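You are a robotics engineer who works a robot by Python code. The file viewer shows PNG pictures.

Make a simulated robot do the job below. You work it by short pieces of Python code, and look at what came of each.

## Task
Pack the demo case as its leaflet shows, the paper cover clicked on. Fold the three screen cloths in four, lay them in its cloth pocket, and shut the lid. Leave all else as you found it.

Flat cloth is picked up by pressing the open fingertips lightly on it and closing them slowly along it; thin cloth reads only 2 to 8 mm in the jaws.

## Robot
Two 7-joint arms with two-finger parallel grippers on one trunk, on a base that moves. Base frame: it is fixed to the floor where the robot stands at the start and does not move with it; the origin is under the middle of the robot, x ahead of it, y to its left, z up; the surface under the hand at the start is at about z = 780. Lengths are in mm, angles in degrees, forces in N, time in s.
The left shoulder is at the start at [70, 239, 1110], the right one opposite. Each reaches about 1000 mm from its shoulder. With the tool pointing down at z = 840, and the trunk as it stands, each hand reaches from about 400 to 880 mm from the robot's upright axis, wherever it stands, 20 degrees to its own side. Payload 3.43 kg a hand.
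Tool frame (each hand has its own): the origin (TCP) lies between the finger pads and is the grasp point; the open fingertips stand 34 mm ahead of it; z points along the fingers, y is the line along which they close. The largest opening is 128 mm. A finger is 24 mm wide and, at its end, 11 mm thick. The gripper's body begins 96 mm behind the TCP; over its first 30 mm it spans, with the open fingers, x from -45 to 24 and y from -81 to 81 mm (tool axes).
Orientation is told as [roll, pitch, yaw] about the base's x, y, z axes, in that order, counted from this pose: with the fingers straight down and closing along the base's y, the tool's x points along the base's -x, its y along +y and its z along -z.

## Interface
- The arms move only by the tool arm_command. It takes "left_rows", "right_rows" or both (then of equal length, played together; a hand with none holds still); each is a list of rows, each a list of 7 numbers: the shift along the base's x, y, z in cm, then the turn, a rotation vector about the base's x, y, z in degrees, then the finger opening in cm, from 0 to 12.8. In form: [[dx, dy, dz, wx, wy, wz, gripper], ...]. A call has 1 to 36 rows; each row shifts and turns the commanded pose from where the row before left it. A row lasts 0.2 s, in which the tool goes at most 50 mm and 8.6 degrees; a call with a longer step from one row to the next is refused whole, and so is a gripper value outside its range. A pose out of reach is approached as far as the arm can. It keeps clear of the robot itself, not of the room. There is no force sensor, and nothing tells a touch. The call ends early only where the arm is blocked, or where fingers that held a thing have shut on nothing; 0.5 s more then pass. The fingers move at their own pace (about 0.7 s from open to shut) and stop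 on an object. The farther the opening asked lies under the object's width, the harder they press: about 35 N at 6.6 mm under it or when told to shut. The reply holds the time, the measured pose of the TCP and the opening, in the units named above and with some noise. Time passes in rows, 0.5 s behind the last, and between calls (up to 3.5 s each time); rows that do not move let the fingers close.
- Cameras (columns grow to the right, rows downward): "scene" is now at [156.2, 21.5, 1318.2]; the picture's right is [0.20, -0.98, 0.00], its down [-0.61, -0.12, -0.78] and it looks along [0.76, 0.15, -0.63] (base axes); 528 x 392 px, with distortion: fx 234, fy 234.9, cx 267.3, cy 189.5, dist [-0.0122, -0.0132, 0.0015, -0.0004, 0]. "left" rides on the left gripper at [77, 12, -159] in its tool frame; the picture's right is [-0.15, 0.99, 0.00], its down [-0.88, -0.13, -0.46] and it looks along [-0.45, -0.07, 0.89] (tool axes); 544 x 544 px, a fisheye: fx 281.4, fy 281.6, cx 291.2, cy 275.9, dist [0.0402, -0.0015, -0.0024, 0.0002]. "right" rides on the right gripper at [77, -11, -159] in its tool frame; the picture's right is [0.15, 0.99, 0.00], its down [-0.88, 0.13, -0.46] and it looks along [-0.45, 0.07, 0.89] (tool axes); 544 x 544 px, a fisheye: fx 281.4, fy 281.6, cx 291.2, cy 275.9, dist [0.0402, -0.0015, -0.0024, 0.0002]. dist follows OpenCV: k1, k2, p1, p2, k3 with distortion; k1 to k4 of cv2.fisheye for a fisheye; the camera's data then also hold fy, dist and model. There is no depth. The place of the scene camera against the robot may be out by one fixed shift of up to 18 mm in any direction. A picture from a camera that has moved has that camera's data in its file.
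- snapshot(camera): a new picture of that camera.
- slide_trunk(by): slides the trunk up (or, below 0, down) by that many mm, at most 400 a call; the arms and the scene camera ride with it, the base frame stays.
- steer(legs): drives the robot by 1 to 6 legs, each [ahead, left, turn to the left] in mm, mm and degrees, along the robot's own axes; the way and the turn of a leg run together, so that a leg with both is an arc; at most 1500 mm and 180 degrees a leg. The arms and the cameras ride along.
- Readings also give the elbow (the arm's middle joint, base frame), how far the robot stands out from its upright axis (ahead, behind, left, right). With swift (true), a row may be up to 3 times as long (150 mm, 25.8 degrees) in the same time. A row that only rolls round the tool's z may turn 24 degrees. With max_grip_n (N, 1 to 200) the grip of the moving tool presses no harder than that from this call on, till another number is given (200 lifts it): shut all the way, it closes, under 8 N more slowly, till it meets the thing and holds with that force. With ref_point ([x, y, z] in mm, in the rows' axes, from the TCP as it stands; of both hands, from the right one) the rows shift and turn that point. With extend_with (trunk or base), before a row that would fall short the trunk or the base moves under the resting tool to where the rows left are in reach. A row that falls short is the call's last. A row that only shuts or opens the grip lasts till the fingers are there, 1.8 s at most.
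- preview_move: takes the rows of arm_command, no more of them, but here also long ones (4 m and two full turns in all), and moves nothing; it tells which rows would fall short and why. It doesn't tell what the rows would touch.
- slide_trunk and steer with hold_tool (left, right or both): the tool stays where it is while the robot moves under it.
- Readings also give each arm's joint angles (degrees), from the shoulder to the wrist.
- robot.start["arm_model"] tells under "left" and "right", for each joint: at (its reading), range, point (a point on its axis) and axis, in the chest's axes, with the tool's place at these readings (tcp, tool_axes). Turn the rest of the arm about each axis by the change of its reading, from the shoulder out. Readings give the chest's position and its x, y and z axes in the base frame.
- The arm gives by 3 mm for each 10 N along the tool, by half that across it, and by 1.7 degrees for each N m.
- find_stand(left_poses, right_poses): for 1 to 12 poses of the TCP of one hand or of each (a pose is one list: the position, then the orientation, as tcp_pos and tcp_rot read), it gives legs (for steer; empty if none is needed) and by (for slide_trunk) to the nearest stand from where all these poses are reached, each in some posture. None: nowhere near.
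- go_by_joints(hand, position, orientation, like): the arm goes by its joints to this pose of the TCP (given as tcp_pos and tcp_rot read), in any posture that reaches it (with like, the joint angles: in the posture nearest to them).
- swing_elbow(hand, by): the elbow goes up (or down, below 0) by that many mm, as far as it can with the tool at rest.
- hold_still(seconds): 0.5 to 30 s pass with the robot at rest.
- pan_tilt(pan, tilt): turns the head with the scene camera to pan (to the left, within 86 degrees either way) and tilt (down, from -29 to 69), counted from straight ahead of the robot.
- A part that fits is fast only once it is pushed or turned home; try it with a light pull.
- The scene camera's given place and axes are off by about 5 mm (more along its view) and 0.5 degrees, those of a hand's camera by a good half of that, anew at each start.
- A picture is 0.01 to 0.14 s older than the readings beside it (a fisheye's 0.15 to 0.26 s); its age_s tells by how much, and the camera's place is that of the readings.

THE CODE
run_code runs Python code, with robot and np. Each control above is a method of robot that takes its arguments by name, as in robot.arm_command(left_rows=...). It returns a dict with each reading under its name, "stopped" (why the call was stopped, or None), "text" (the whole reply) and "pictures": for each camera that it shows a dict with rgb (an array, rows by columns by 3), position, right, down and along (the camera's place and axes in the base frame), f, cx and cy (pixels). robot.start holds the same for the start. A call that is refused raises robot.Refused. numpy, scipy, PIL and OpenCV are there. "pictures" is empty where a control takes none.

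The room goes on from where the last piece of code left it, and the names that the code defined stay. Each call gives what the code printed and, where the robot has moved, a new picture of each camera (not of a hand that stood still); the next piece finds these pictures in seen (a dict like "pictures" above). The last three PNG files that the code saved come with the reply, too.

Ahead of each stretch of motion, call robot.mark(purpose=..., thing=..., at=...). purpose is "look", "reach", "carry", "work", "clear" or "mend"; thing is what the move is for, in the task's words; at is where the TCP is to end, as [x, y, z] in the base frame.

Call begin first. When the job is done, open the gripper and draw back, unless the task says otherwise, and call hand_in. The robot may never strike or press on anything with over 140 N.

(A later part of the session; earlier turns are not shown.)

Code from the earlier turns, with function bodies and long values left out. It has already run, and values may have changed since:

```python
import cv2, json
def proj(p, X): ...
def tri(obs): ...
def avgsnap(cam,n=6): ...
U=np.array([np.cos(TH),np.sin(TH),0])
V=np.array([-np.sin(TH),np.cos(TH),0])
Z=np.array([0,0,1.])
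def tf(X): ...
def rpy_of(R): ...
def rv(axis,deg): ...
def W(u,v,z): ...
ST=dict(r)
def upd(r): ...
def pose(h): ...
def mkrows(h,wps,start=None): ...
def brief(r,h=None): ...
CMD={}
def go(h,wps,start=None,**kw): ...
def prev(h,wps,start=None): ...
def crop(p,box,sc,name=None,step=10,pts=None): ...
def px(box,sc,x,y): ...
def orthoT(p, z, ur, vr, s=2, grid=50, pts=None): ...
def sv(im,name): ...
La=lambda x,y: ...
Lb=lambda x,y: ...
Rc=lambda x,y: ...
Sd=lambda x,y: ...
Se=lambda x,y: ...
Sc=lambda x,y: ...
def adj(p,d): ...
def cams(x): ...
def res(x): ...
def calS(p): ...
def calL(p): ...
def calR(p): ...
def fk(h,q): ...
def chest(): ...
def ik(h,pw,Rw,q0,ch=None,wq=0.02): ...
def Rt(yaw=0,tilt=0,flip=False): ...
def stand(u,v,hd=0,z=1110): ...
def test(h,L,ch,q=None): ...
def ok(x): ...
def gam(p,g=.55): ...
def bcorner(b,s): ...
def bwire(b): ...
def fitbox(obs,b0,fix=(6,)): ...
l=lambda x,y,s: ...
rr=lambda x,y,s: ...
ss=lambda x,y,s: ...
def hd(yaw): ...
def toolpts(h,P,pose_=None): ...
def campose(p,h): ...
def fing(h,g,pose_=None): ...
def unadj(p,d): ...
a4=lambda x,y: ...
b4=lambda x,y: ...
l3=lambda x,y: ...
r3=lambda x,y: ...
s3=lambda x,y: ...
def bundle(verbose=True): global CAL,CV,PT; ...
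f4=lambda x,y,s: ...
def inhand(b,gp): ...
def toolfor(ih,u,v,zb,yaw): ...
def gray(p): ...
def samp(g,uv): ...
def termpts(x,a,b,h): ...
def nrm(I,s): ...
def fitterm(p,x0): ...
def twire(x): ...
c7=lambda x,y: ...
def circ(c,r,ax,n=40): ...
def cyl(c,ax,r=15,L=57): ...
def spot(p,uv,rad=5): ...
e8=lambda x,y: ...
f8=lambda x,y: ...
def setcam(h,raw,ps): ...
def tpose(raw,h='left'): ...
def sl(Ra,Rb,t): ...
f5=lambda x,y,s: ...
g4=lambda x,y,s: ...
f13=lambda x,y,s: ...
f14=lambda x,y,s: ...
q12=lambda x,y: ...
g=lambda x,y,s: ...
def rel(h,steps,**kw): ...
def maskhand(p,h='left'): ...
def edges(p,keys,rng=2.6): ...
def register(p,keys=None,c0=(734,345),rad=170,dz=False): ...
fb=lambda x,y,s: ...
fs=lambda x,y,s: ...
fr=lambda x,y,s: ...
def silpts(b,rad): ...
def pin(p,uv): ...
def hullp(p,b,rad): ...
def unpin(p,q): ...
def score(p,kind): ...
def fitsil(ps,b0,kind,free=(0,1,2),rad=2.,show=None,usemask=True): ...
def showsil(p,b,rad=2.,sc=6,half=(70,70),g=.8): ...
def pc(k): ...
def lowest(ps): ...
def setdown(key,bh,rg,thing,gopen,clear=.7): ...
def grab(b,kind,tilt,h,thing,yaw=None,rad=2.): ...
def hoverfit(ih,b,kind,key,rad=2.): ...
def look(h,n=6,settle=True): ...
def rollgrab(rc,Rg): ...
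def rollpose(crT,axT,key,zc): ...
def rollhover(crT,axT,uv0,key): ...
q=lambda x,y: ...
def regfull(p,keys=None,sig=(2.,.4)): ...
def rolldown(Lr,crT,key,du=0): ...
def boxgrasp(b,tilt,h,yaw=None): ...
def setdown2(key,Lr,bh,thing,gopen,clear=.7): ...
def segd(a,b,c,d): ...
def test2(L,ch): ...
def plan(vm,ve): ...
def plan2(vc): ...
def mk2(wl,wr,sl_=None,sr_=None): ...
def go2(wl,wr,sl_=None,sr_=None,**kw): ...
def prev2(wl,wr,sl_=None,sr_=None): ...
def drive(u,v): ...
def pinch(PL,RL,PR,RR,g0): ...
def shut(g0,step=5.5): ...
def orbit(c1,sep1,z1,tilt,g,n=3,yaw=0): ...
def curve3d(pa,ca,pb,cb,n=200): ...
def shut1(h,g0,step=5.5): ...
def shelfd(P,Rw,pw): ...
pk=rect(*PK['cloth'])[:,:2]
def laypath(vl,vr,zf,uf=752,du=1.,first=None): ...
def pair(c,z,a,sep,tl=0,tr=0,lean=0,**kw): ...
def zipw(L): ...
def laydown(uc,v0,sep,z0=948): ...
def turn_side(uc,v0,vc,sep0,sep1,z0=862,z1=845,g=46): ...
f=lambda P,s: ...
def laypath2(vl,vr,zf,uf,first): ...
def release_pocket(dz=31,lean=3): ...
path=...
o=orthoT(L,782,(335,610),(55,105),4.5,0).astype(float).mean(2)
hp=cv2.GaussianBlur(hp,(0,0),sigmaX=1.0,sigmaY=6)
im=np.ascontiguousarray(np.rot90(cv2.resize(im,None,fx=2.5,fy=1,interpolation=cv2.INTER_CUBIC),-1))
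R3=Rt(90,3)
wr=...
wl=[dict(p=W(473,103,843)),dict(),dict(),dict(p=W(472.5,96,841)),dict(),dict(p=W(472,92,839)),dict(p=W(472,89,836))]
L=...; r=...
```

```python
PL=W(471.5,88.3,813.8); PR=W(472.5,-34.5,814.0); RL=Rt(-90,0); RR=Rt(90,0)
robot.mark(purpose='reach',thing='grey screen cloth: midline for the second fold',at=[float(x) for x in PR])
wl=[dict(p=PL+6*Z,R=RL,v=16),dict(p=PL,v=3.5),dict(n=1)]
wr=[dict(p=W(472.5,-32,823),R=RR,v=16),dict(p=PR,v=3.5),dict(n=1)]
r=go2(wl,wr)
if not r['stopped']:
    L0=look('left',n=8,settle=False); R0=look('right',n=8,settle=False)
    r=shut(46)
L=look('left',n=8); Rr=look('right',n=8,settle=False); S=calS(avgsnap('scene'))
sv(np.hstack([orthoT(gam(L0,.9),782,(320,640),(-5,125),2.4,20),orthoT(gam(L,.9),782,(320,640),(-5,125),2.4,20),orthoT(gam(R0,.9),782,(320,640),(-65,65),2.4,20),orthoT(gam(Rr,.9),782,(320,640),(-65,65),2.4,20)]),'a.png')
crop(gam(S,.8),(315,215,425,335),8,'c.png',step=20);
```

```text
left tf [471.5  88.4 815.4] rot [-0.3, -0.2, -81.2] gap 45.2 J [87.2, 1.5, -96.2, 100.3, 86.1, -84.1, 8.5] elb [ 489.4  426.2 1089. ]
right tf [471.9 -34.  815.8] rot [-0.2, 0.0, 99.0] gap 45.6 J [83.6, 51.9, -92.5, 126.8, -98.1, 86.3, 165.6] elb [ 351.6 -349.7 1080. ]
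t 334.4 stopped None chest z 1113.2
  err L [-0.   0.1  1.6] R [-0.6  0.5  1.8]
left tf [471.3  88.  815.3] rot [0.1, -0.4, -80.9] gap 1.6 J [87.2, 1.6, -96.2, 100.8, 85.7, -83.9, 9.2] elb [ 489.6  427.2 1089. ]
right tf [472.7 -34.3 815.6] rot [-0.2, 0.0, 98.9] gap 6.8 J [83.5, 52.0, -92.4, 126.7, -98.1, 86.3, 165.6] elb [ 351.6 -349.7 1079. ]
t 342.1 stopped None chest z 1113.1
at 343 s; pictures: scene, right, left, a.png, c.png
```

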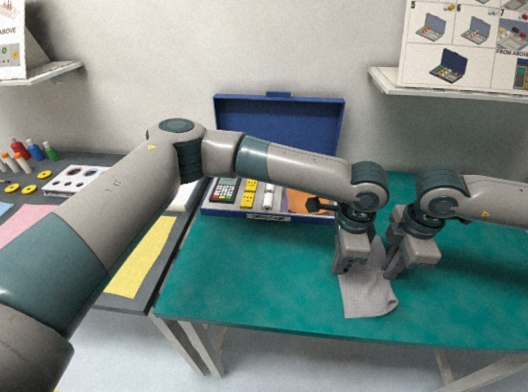

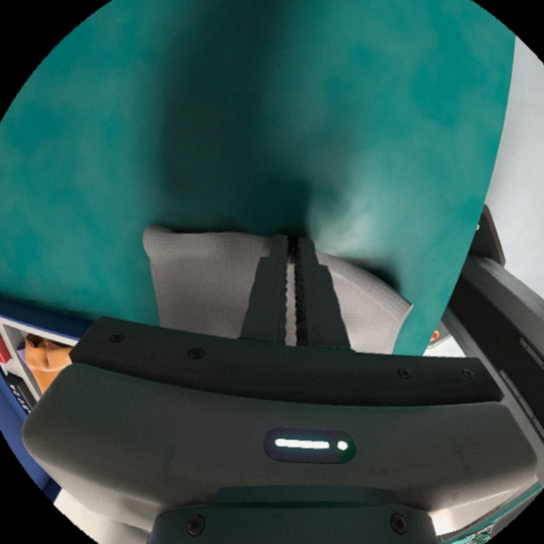

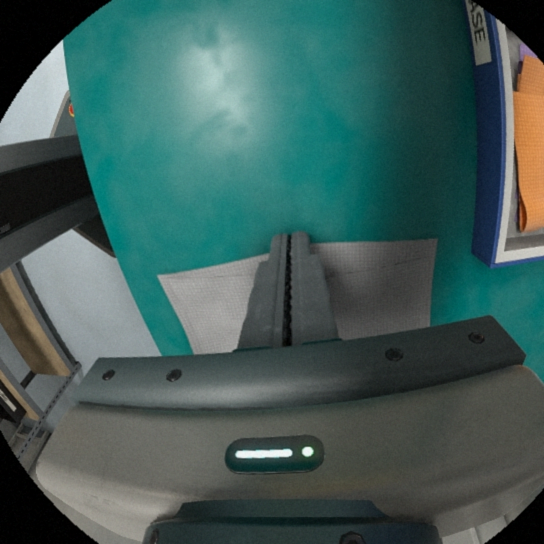

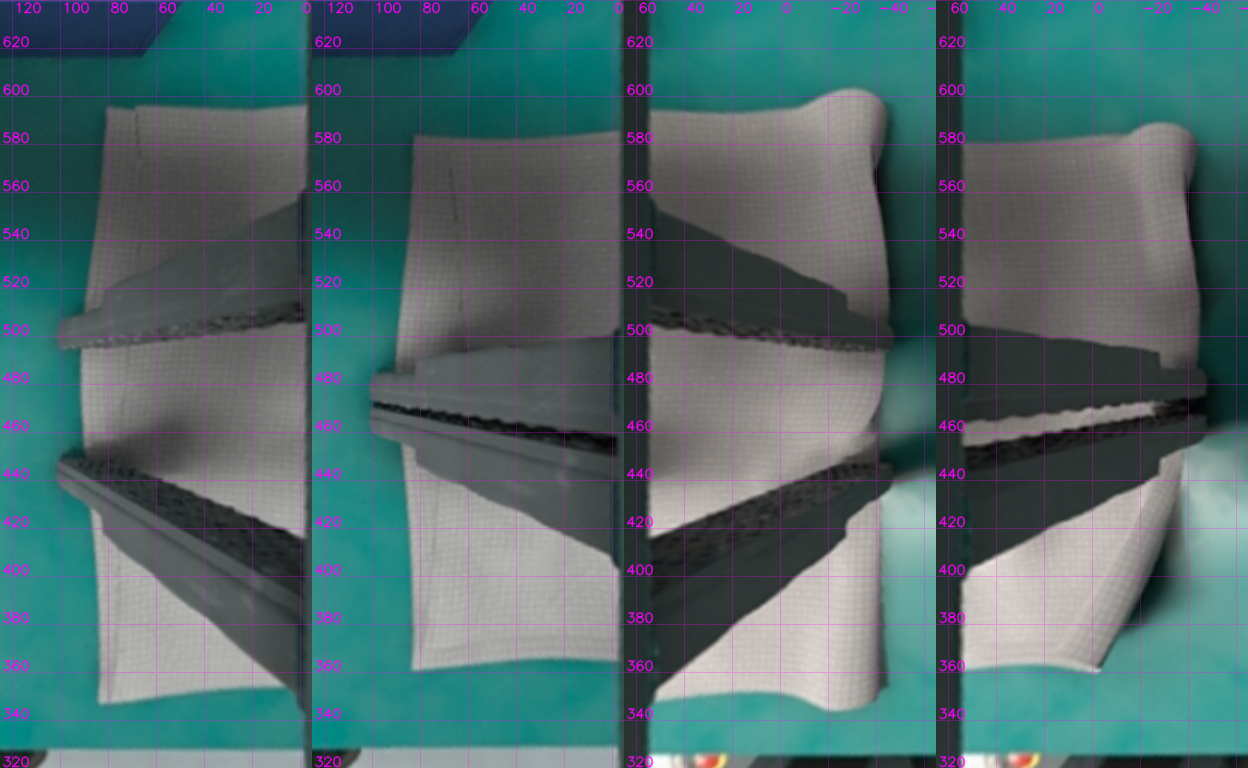

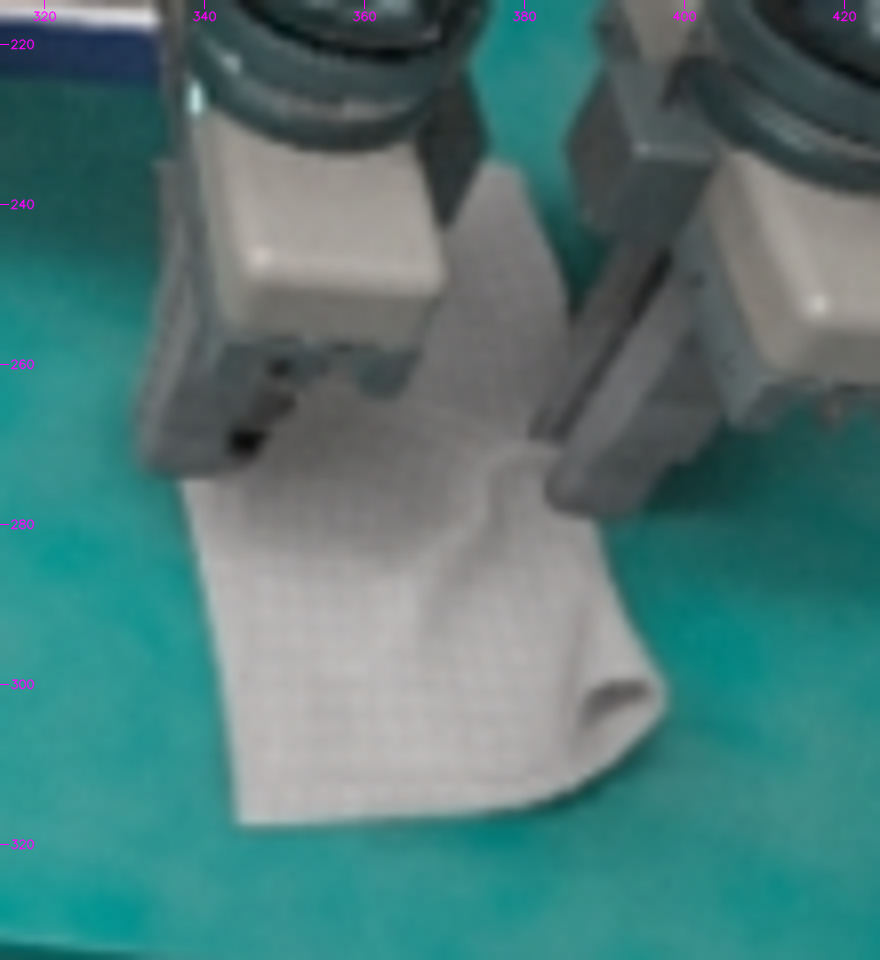

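```python
robot.mark(purpose='work',thing='grey screen cloth: lift the midline for the second fold',at=[float(x) for x in PR+140*Z])
path=[pair((472,27),829,-90,122.8,v=8),pair((472,27),900,-90,122.8,v=15,b=15),pair((476,35),945,-90,122.8,v=16,b=25),pair((540,160),962,-90,122.8,v=22)]
wl,wr=zipw(path)
r=go2(wl,wr,CMD['left'],CMD['right'])
L=look('left',n=8); Rr=look('right',n=8,settle=False); S=calS(avgsnap('scene'))
sv(np.hstack([crop(gam(L,.7),(190,170,400,370),3,step=20),crop(gam(Rr,.7),(190,170,400,370),3,step=20)]),'h.png')
crop(gam(S,.8),(255,165,375,285),8,'c.png',step=20);
```

```text
left tf [539.8 221.1 961.6] rot [0.0, 0.0, -80.9] gap 1.6 J [98.1, 18.6, -86.8, 103.1, 98.6, -93.8, -5.3] elb [ 472.4  552.6 1173. ]
right tf [539.6  98.6 962.2] rot [0.0, 0.0, 99.0] gap 2.0 J [96.9, 31.0, -85.0, 110.0, -81.8, 96.0, 170.2] elb [ 443.8 -224.8 1161. ]
t 346.6 stopped None chest z 1112.1
  err L [-0.2 -0.3 -0.4] R [-0.4 -0.   0.2]
at 349 s; pictures: scene, right, left, h.png, c.png
```

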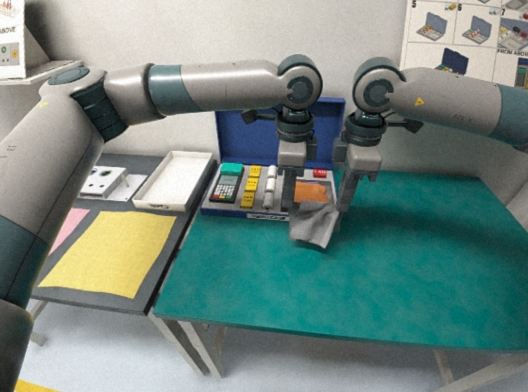

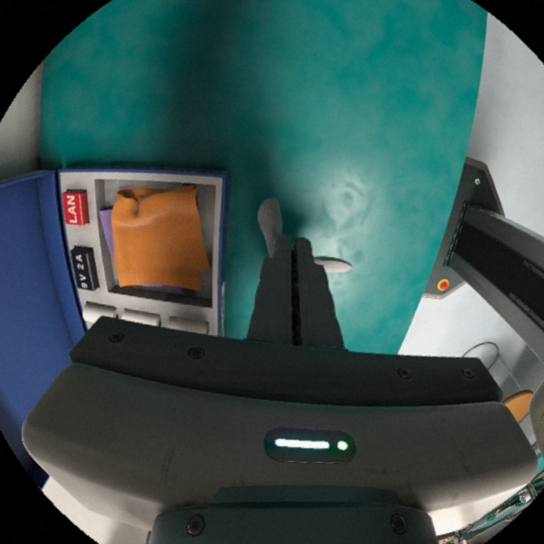

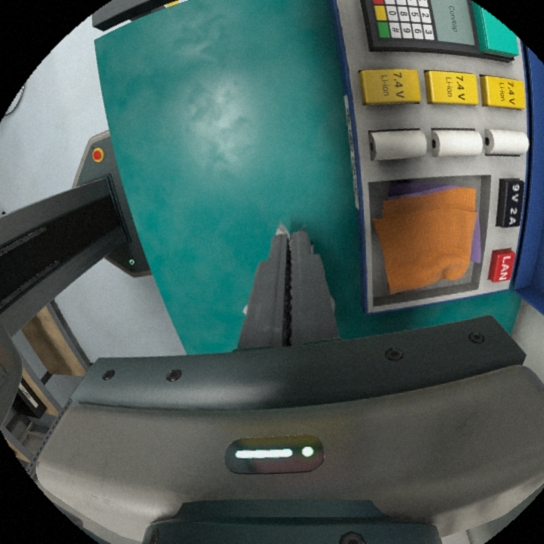

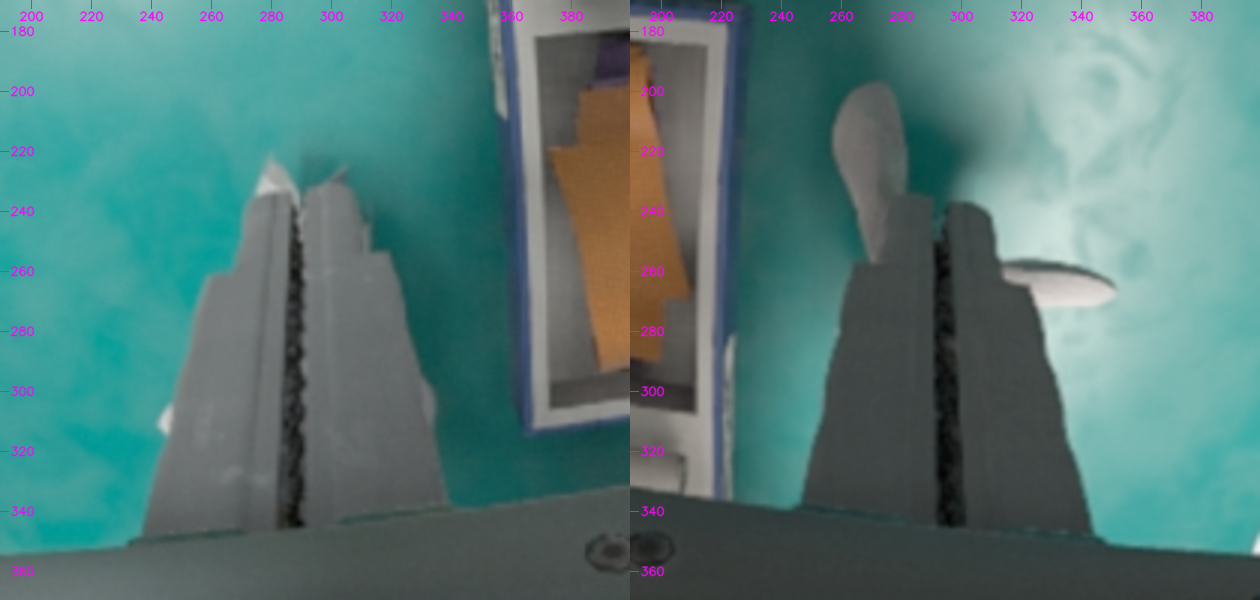

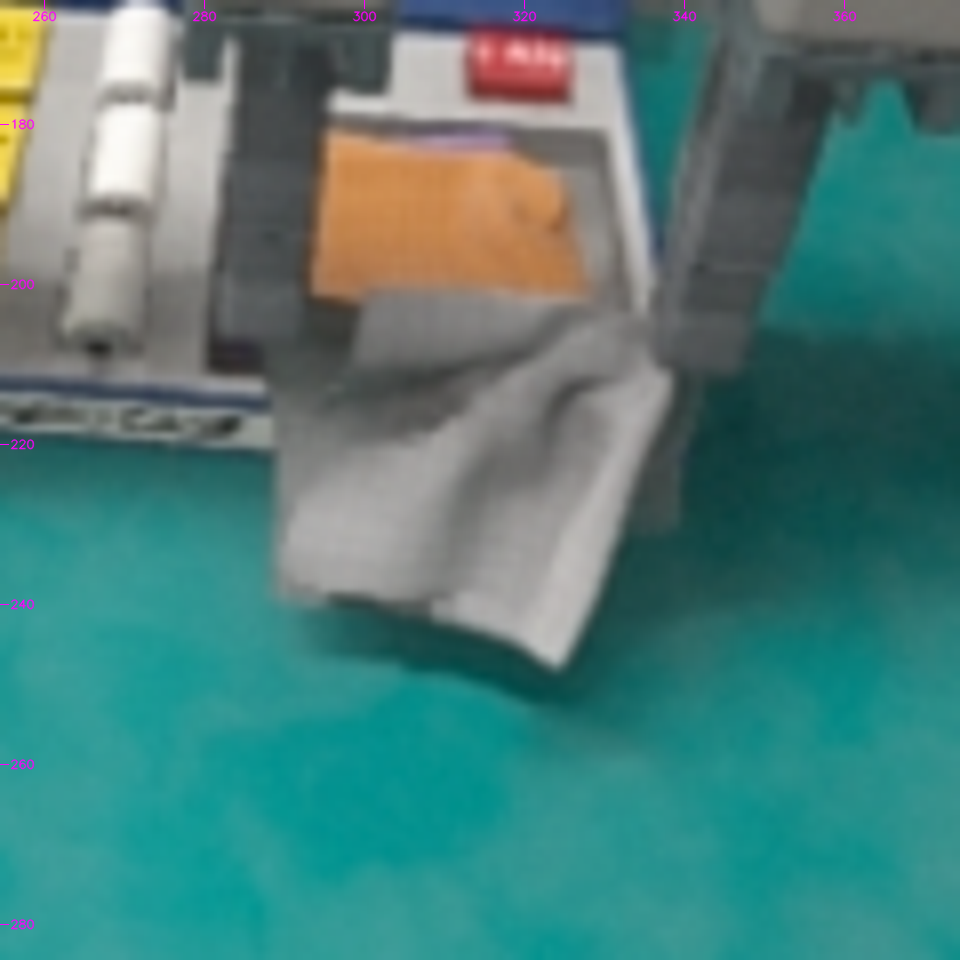

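```python
S=calS(avgsnap('scene',16))
for nm,o in dict(flap=[(Rr,(351,266)),(S,(324.3,248)),(L,(243,311))],free=[(L,(280.5,221)),(S,(289,239.5))],far=[(Rr,(274,197)),(S,(339,230))]).items():
    X,e=tri(o); print(nm,tf(X).round(1),e)
crop(gam(S,.9),(275,190,355,260),14,'c.png',step=10);
crop(gam(Rr,.8),(85,170,235,310),7,'b.png',step=20); crop(gam(L,.8),(355,165,505,315),7,'a.png',step=20);
```

```text
flap [472.2 131.8 863.1] [1.5, 1.0, 0.6]
free [526.  211.8 813.4] [0.2, 0.2]
far [559.4  81.  827.5] [1.6, 1.6]
at 349 s; pictures: c.png, b.png, a.png
```

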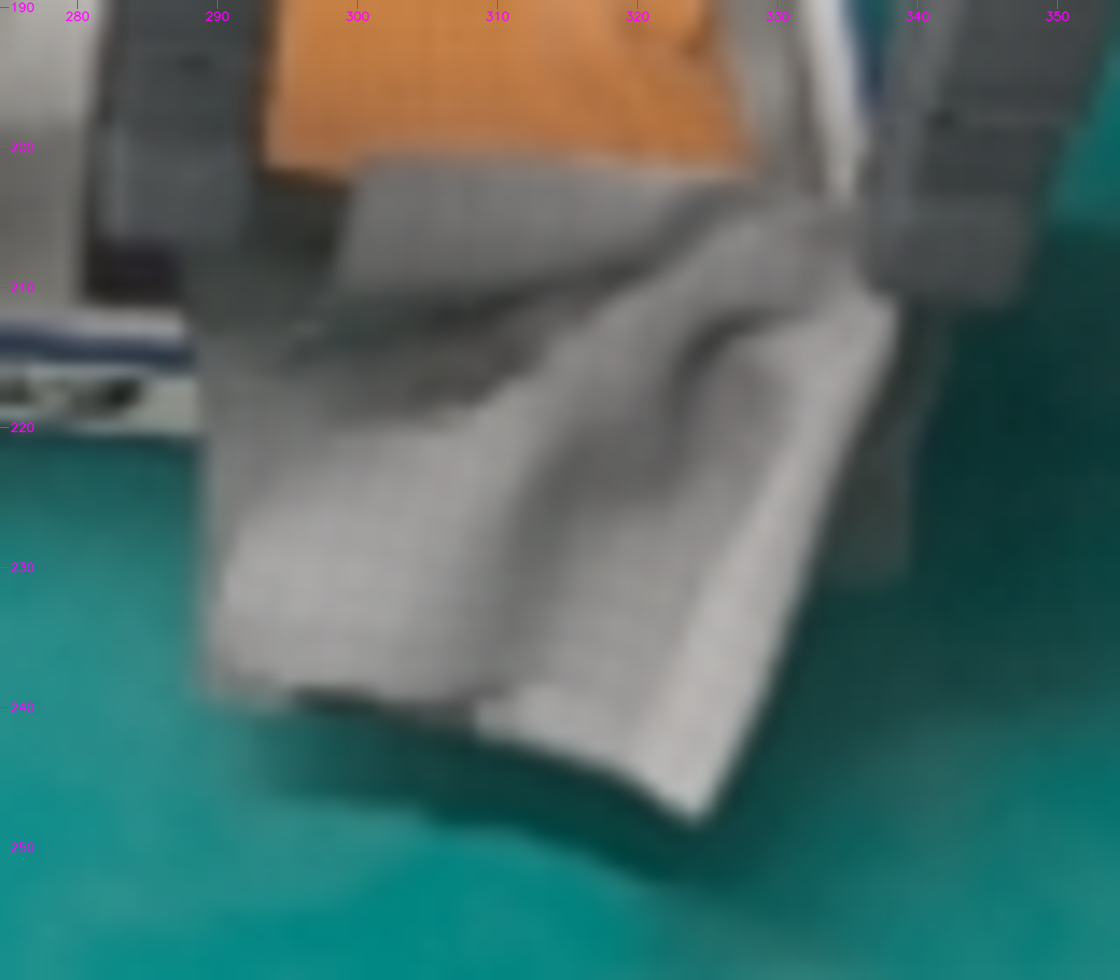

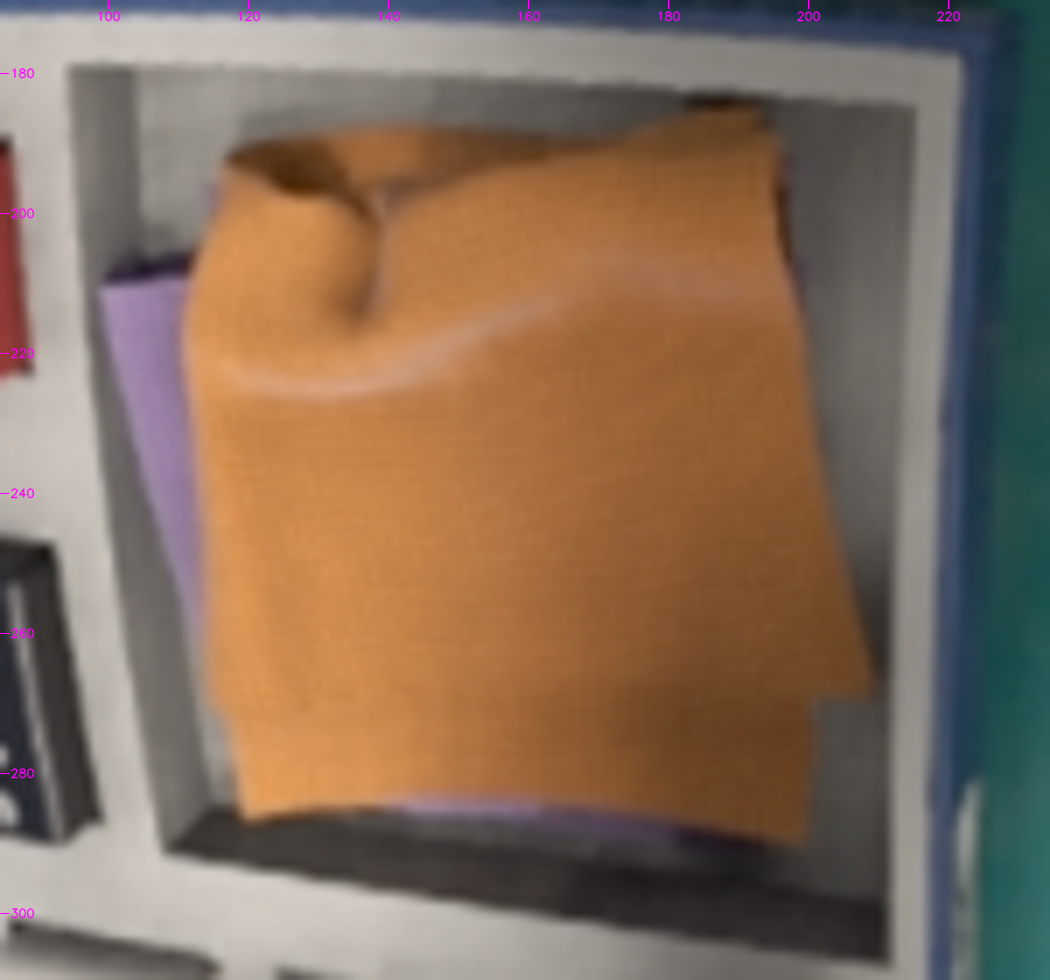

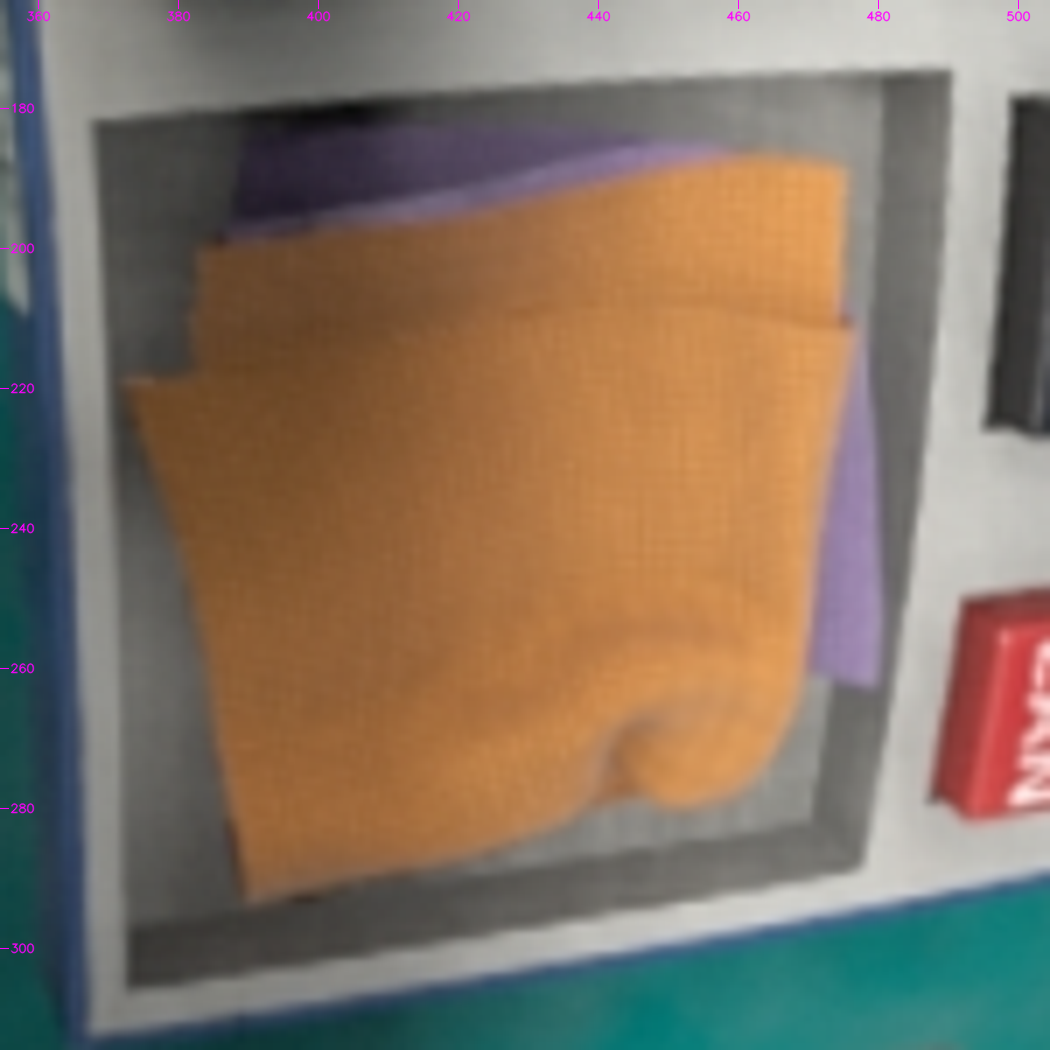

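```python
for nm,o in dict(farleft=[(L,(475.3,188)),(Rr,(120,287))],purple=[(L,(480,262.5)),(Rr,(98.5,210.5))],nearleft=[(L,(372,219)),(Rr,(209.5,269))],nearleft2=[(L,(383,199.5)),(Rr,(199,290))],nearright=[(L,(390,293.5)),(Rr,(195,190))],dent=[(L,(448,267)),(Rr,(136,216))]).items():
    X,e=tri(o); print(nm,tf(X).round(1),e)
```

```text
farleft [764.2 227.8 813.5] [0.8, 0.8]
purple [790.4 120.7 805.6] [0.6, 0.6]
nearleft [634.9 193.  789.8] [0.3, 0.3]
nearleft2 [645.8 219.4 803.6] [0.3, 0.3]
nearright [655.4  87.5 797.3] [1.1, 1.1]
dent [732.1 123.5 809.2] [3.0, 3.0]
at 349 s; pictures: none, as the robot has not moved
```

```python
pts=[(578,925,18,5),(614,914,18,10),(657,894,17,12),(746,825,15,12),(756,817,7,12)]
wl=[dict(p=W(u,230.5 if i else 228,z+34),v=s,b=25) for i,(u,z,s,a) in enumerate(pts)]
wr=[dict(p=W(u,107.5 if i else 105,z+34),R=Rt(90+a,0),v=s,b=25) for i,(u,z,s,a) in enumerate(pts)]
r=prev2(wl,wr,CMD['left'],CMD['right'])
if 'every row' in r['text']:
    robot.mark(purpose='carry',thing='grey screen cloth to the cloth pocket',at=[float(x) for x in wr[-1]['p']])
    r=go2(wl,wr,CMD['left'],CMD['right'])
    L=look('left',n=8); Rr=look('right',n=8,settle=False); S=calS(avgsnap('scene'))
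    a=orthoT(gam(L,.8),805,(600,820),(50,270),2.8,20,pts=[pk]); b=orthoT(gam(Rr,.8),805,(600,820),(50,270),2.8,20,pts=[pk])
    sv(np.hstack([a,b]),'a.png'); crop(gam(S,.8),(260,140,370,230),8,'c.png',step=20);
```

```text
19 rows (step 1): every row is in reach
left tf [755.7 230.2 851.1] rot [0.0, 0.0, -80.9] gap 1.6 J [88.3, 4.3, -90.4, 49.7, 88.8, -88.4, -44.8] elb [ 489.7  446.5 1101. ]
right tf [755.6 107.7 851.1] rot [-0.1, -0.2, 110.9] gap 2.0 J [88.0, 14.1, -89.7, 58.1, -91.6, 88.5, 122.6] elb [ 485.6 -104.  1099. ]
t 352.9 stopped None chest z 1113.2
  err L [-0.3 -0.3  0.1] R [-0.4  0.2  0.1]
at 353 s; pictures: scene, right, left, a.png, c.png
```

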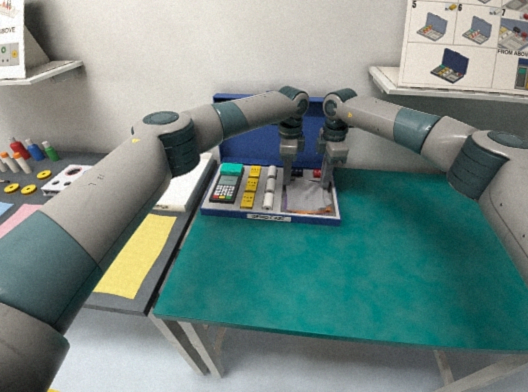

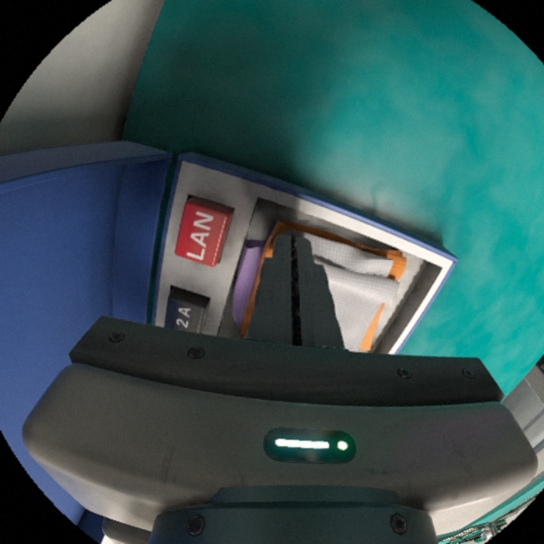

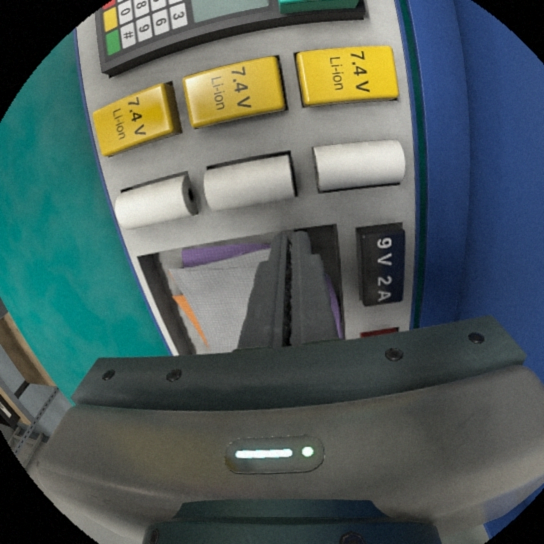

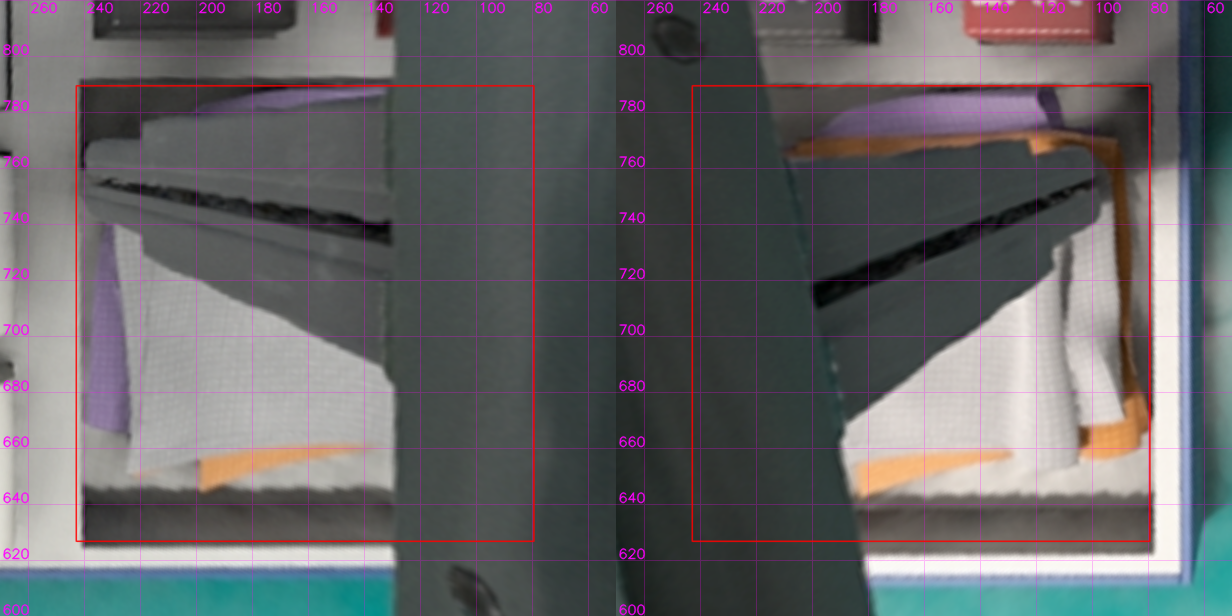

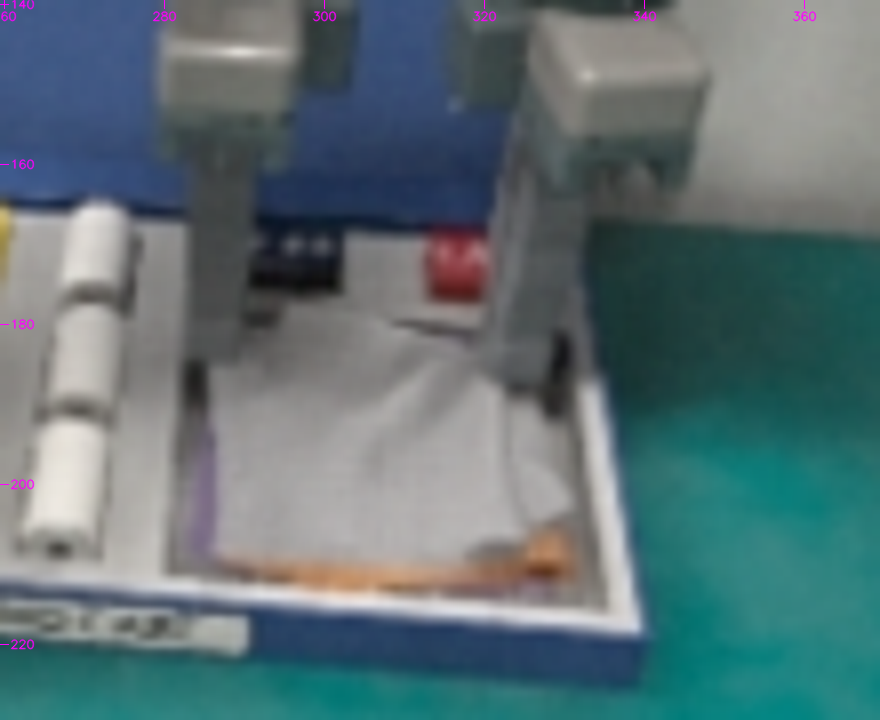

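```python
out=[]
for h in ('left','right'):
    p,R=CMD[h]
    out.append([dict(p=p+1*U,g=16,v=6),dict(p=p+3*U+2*Z,g=24,v=6),dict(p=p+2*U+33*Z,R=rv(V,-6)@R,g=28,v=12)])
wl0,wr0=out
d=shelfd(ik('right',wr0[-1]['p'],wr0[-1]['R'],np.array(ST['right_joint angles'],float))[2],wr0[-1]['R'],wr0[-1]['p']); print(d)
if d[0]>=58:
    robot.mark(purpose='clear',thing='grey screen cloth in the cloth pocket',at=[float(x) for x in wr0[-1]['p']])
    r=go2(wl0,wr0,CMD['left'],CMD['right'])
    L=look('left',n=12); Rr=look('right',n=12,settle=False); S=calS(avgsnap('scene',12))
    a=orthoT(gam(L,1.1),810,(600,820),(50,270),2.8,20,pts=[pk]); b=orthoT(gam(Rr,1.1),810,(600,820),(50,270),2.8,20,pts=[pk])
    sv(np.hstack([a,b]),'a.png'); crop(gam(S,1.1),(260,140,370,230),8,'c.png',step=20);
```

```text
(64, 101, 95)
left tf [758.2 230.6 883.2] rot [5.9, -0.4, -80.9] gap 28.0 J [91.6, 7.7, -91.8, 58.5, 87.7, -85.3, -39.3] elb [ 488.7  471.9 1124. ]
right tf [757.7 107.4 883.8] rot [-5.9, 1.3, 110.9] gap 28.0 J [90.7, 17.0, -89.6, 65.9, -94.5, 86.6, 127.6] elb [ 482.1 -125.7 1118. ]
t 355.6 stopped None chest z 1112.9
  err L [ 0.2  0.1 -0.8] R [-0.3 -0.1 -0.2]
at 356 s; pictures: scene, right, left, a.png, c.png
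```

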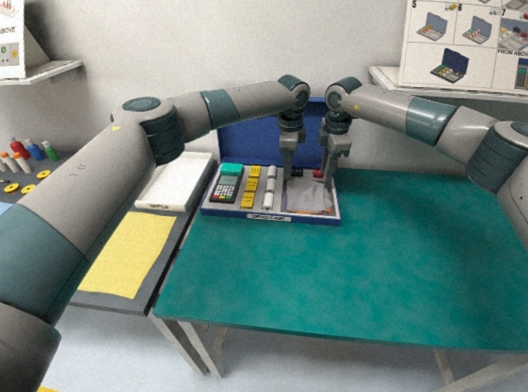

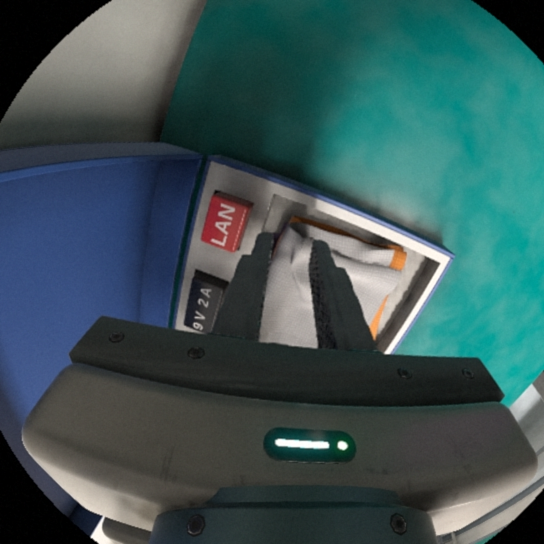

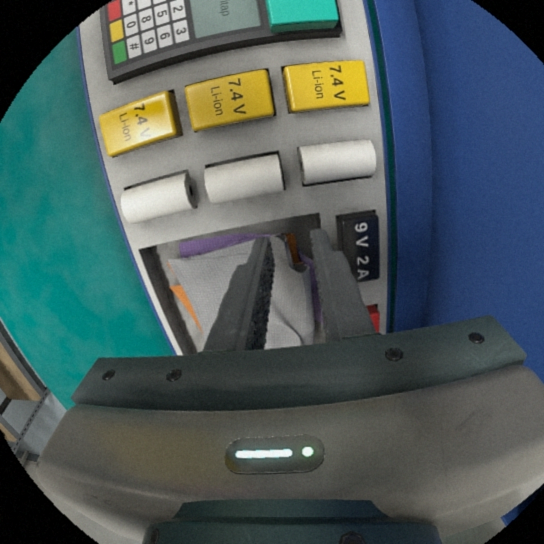

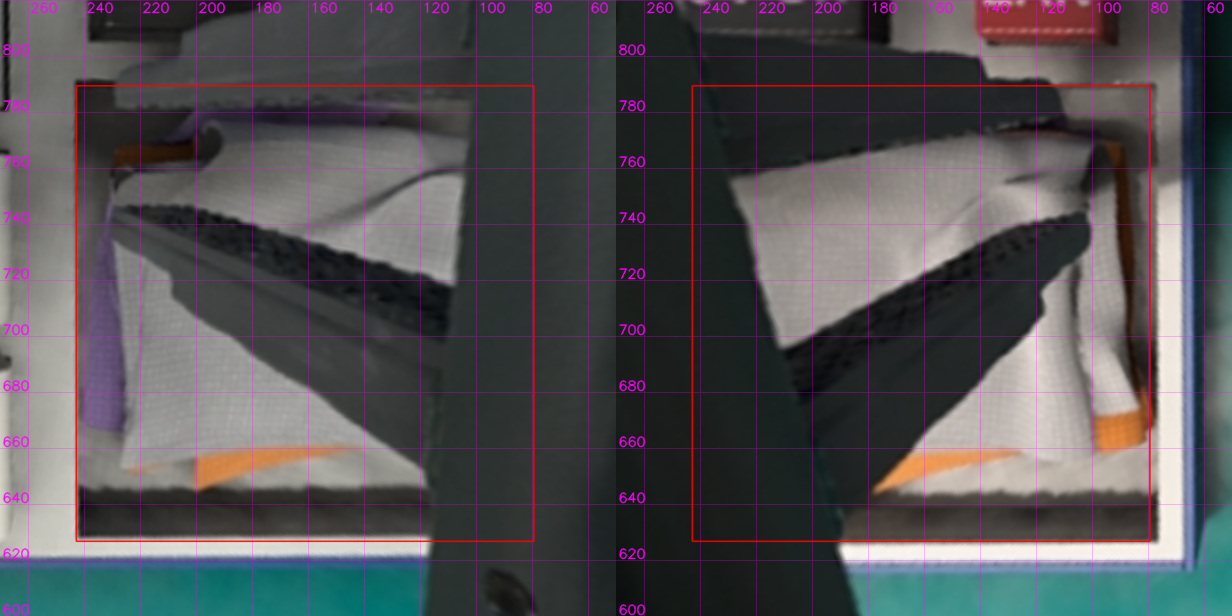

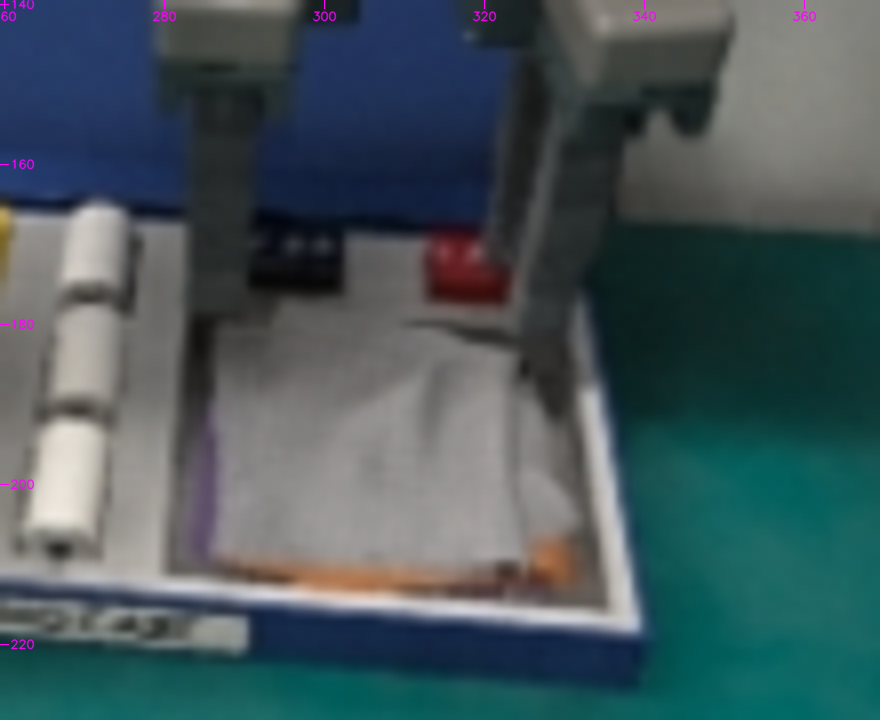

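```python
def enh(p,lo,hi):
    q=dict(p); q['rgb']=np.clip((p['rgb'].astype(float)-lo)/(hi-lo)*255,0,255).astype(np.uint8); return q
S=calS(avgsnap('scene',24))
crop(enh(L,10,150),(255,220,345,355),7,'a.png',step=10); crop(enh(S,70,170),(275,165,345,220),14,'c.png',step=5)
crop(enh(Rr,20,200),(250,200,420,355),6,'b.png',step=10);
```

```text
at 356 s; pictures: a.png, c.png, b.png
```

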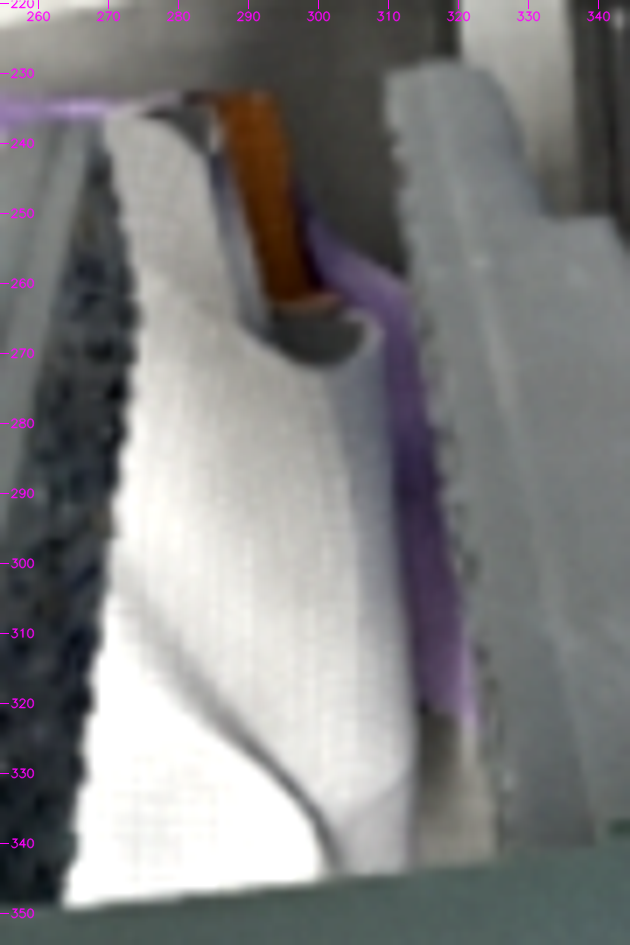

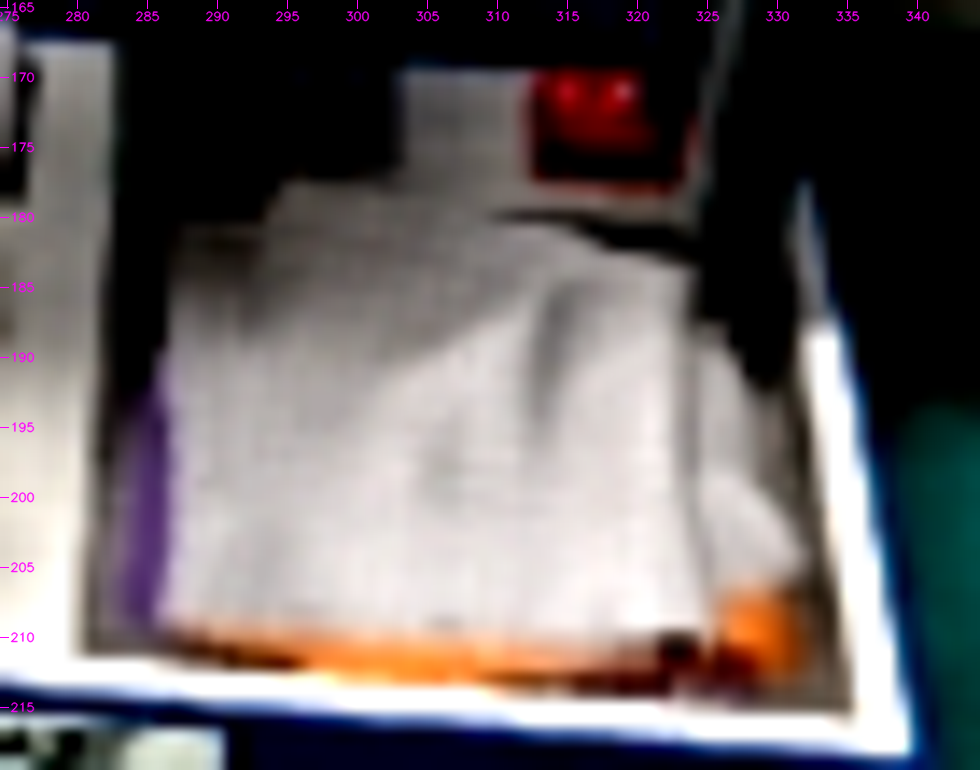

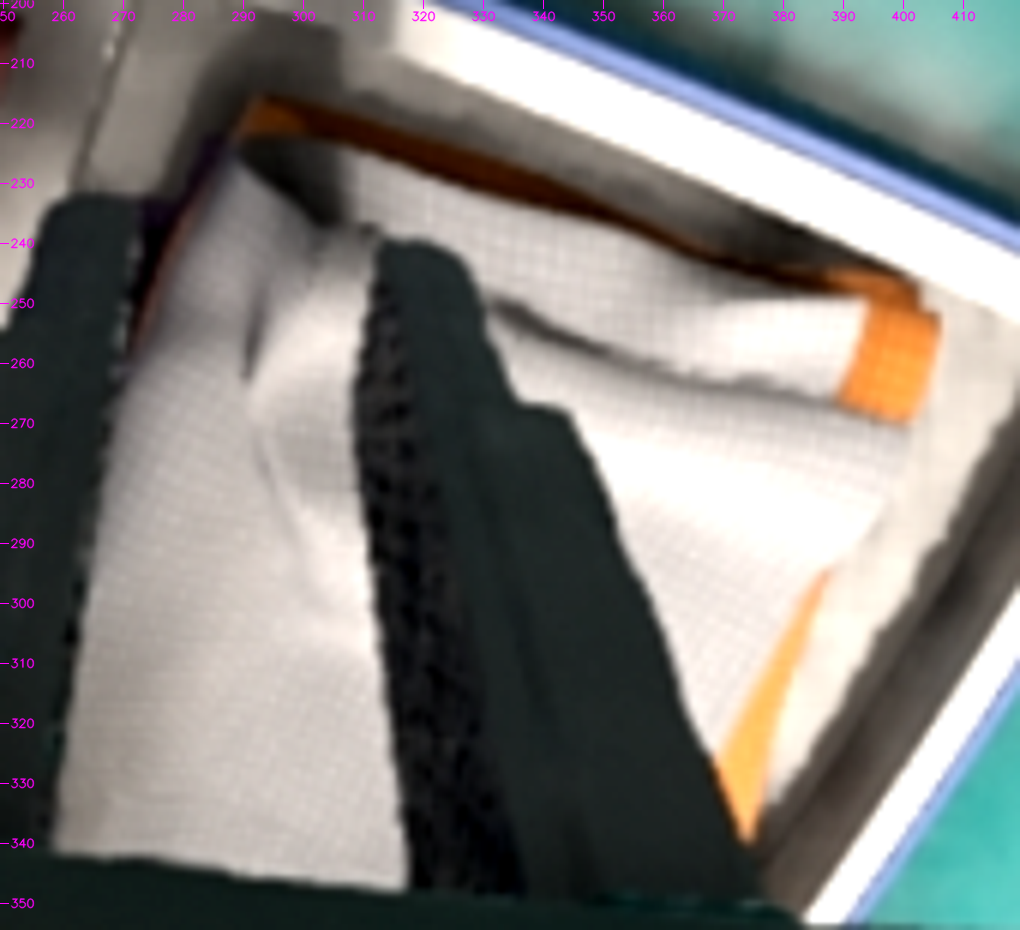

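```python
for nm,o in dict(loop=[(L,(303,271.5)),(S,(294.5,177.5))],inner=[(L,(283,237)),(S,(287.3,181))],ridge=[(L,(296,333)),(S,(312.5,185.5))]).items():
    X,e=tri(o); print(nm,tf(X).round(1),e)
crop(enh(S,10,200),(200,80,360,130),8,'c.png',step=10);
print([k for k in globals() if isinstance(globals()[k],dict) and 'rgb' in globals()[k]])
```

```text
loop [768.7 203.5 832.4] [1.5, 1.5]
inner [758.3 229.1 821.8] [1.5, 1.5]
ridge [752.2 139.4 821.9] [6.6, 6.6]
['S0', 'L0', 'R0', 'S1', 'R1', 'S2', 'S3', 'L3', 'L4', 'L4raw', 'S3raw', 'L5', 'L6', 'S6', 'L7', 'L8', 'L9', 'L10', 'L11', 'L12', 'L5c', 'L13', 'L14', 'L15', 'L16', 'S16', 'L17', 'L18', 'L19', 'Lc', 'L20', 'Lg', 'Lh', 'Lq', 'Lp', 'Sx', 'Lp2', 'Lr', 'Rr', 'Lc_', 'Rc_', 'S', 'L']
at 356 s; pictures: c.png
```

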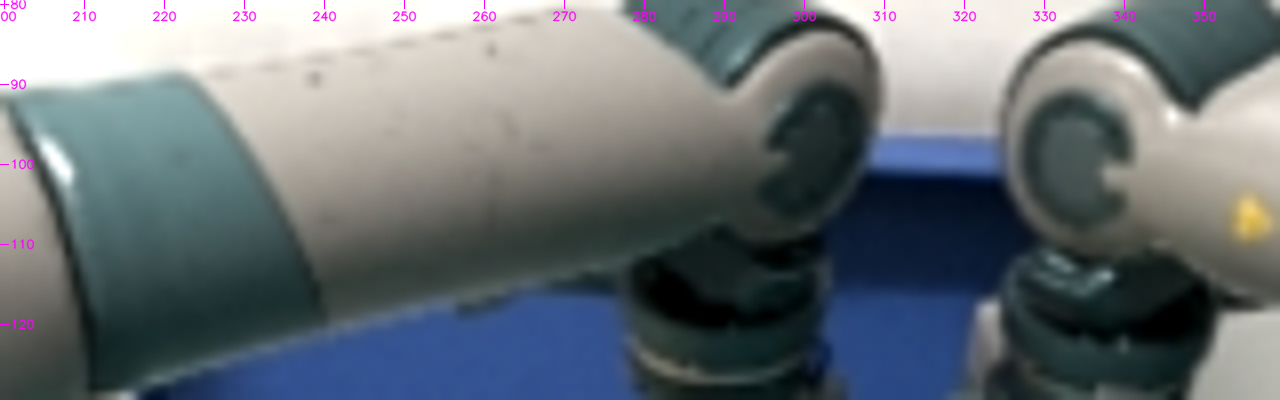

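```python
T=W(900,275,1058); tiles=[]
for k in ['S0','L0','R0','S1','R1','S2','S3','L3','L4','L5','L6','S6','L7','L8','L9','L10','L11','L12','L13','L14','L15','L16','S16','L17','L18','L19','Lc','L20','Lg','Lh','Lq','Lp','Sx','Lp2','Lr']:
    p=globals()[k]; d=T-np.array(p['position']); 
    if d@np.array(p['along'])<=0: continue
    uv=proj(p,T[None])[0]; H,Wd=p['rgb'].shape[:2]
    if 10<uv[0]<Wd-10 and 10<uv[1]<H-10:
        print(k,uv.round(0),round(np.linalg.norm(d)),tf(p['position']).round(0))
        im=crop(p,(int(uv[0])-30,int(uv[1])-20,int(uv[0])+30,int(uv[1])+20),5,step=20); cv2.putText(im,k,(200,190),0,.7,(255,255,0),2); tiles.append(im)
while len(tiles)%4: tiles.append(np.zeros_like(tiles[0]))
sv(np.vstack([np.hstack(tiles[i:i+4]) for i in range(0,len(tiles),4)]),'a.png')
```

```text
S0 [190. 106.] 835 [ 158.   -4. 1318.]
S1 [ 83. 271.] 862 [ 164.  -41. 1377.]
S2 [ 83. 271.] 862 [ 164.  -41. 1378.]
S3 [194.  97.] 795 [ 208.  -25. 1308.]
L3 [260. 496.] 324 [ 603.  350. 1163.]
S6 [194.  98.] 797 [ 206.  -25. 1310.]
L13 [523. 506.] 481 [ 640. -122.  982.]
S16 [194.  98.] 796 [ 207.  -25. 1309.]
Lc [355. 490.] 316 [ 603.  303. 1162.]
Sx [180.  90.] 880 [ 143.  -97. 1308.]
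at 356 s; pictures: a.png
```

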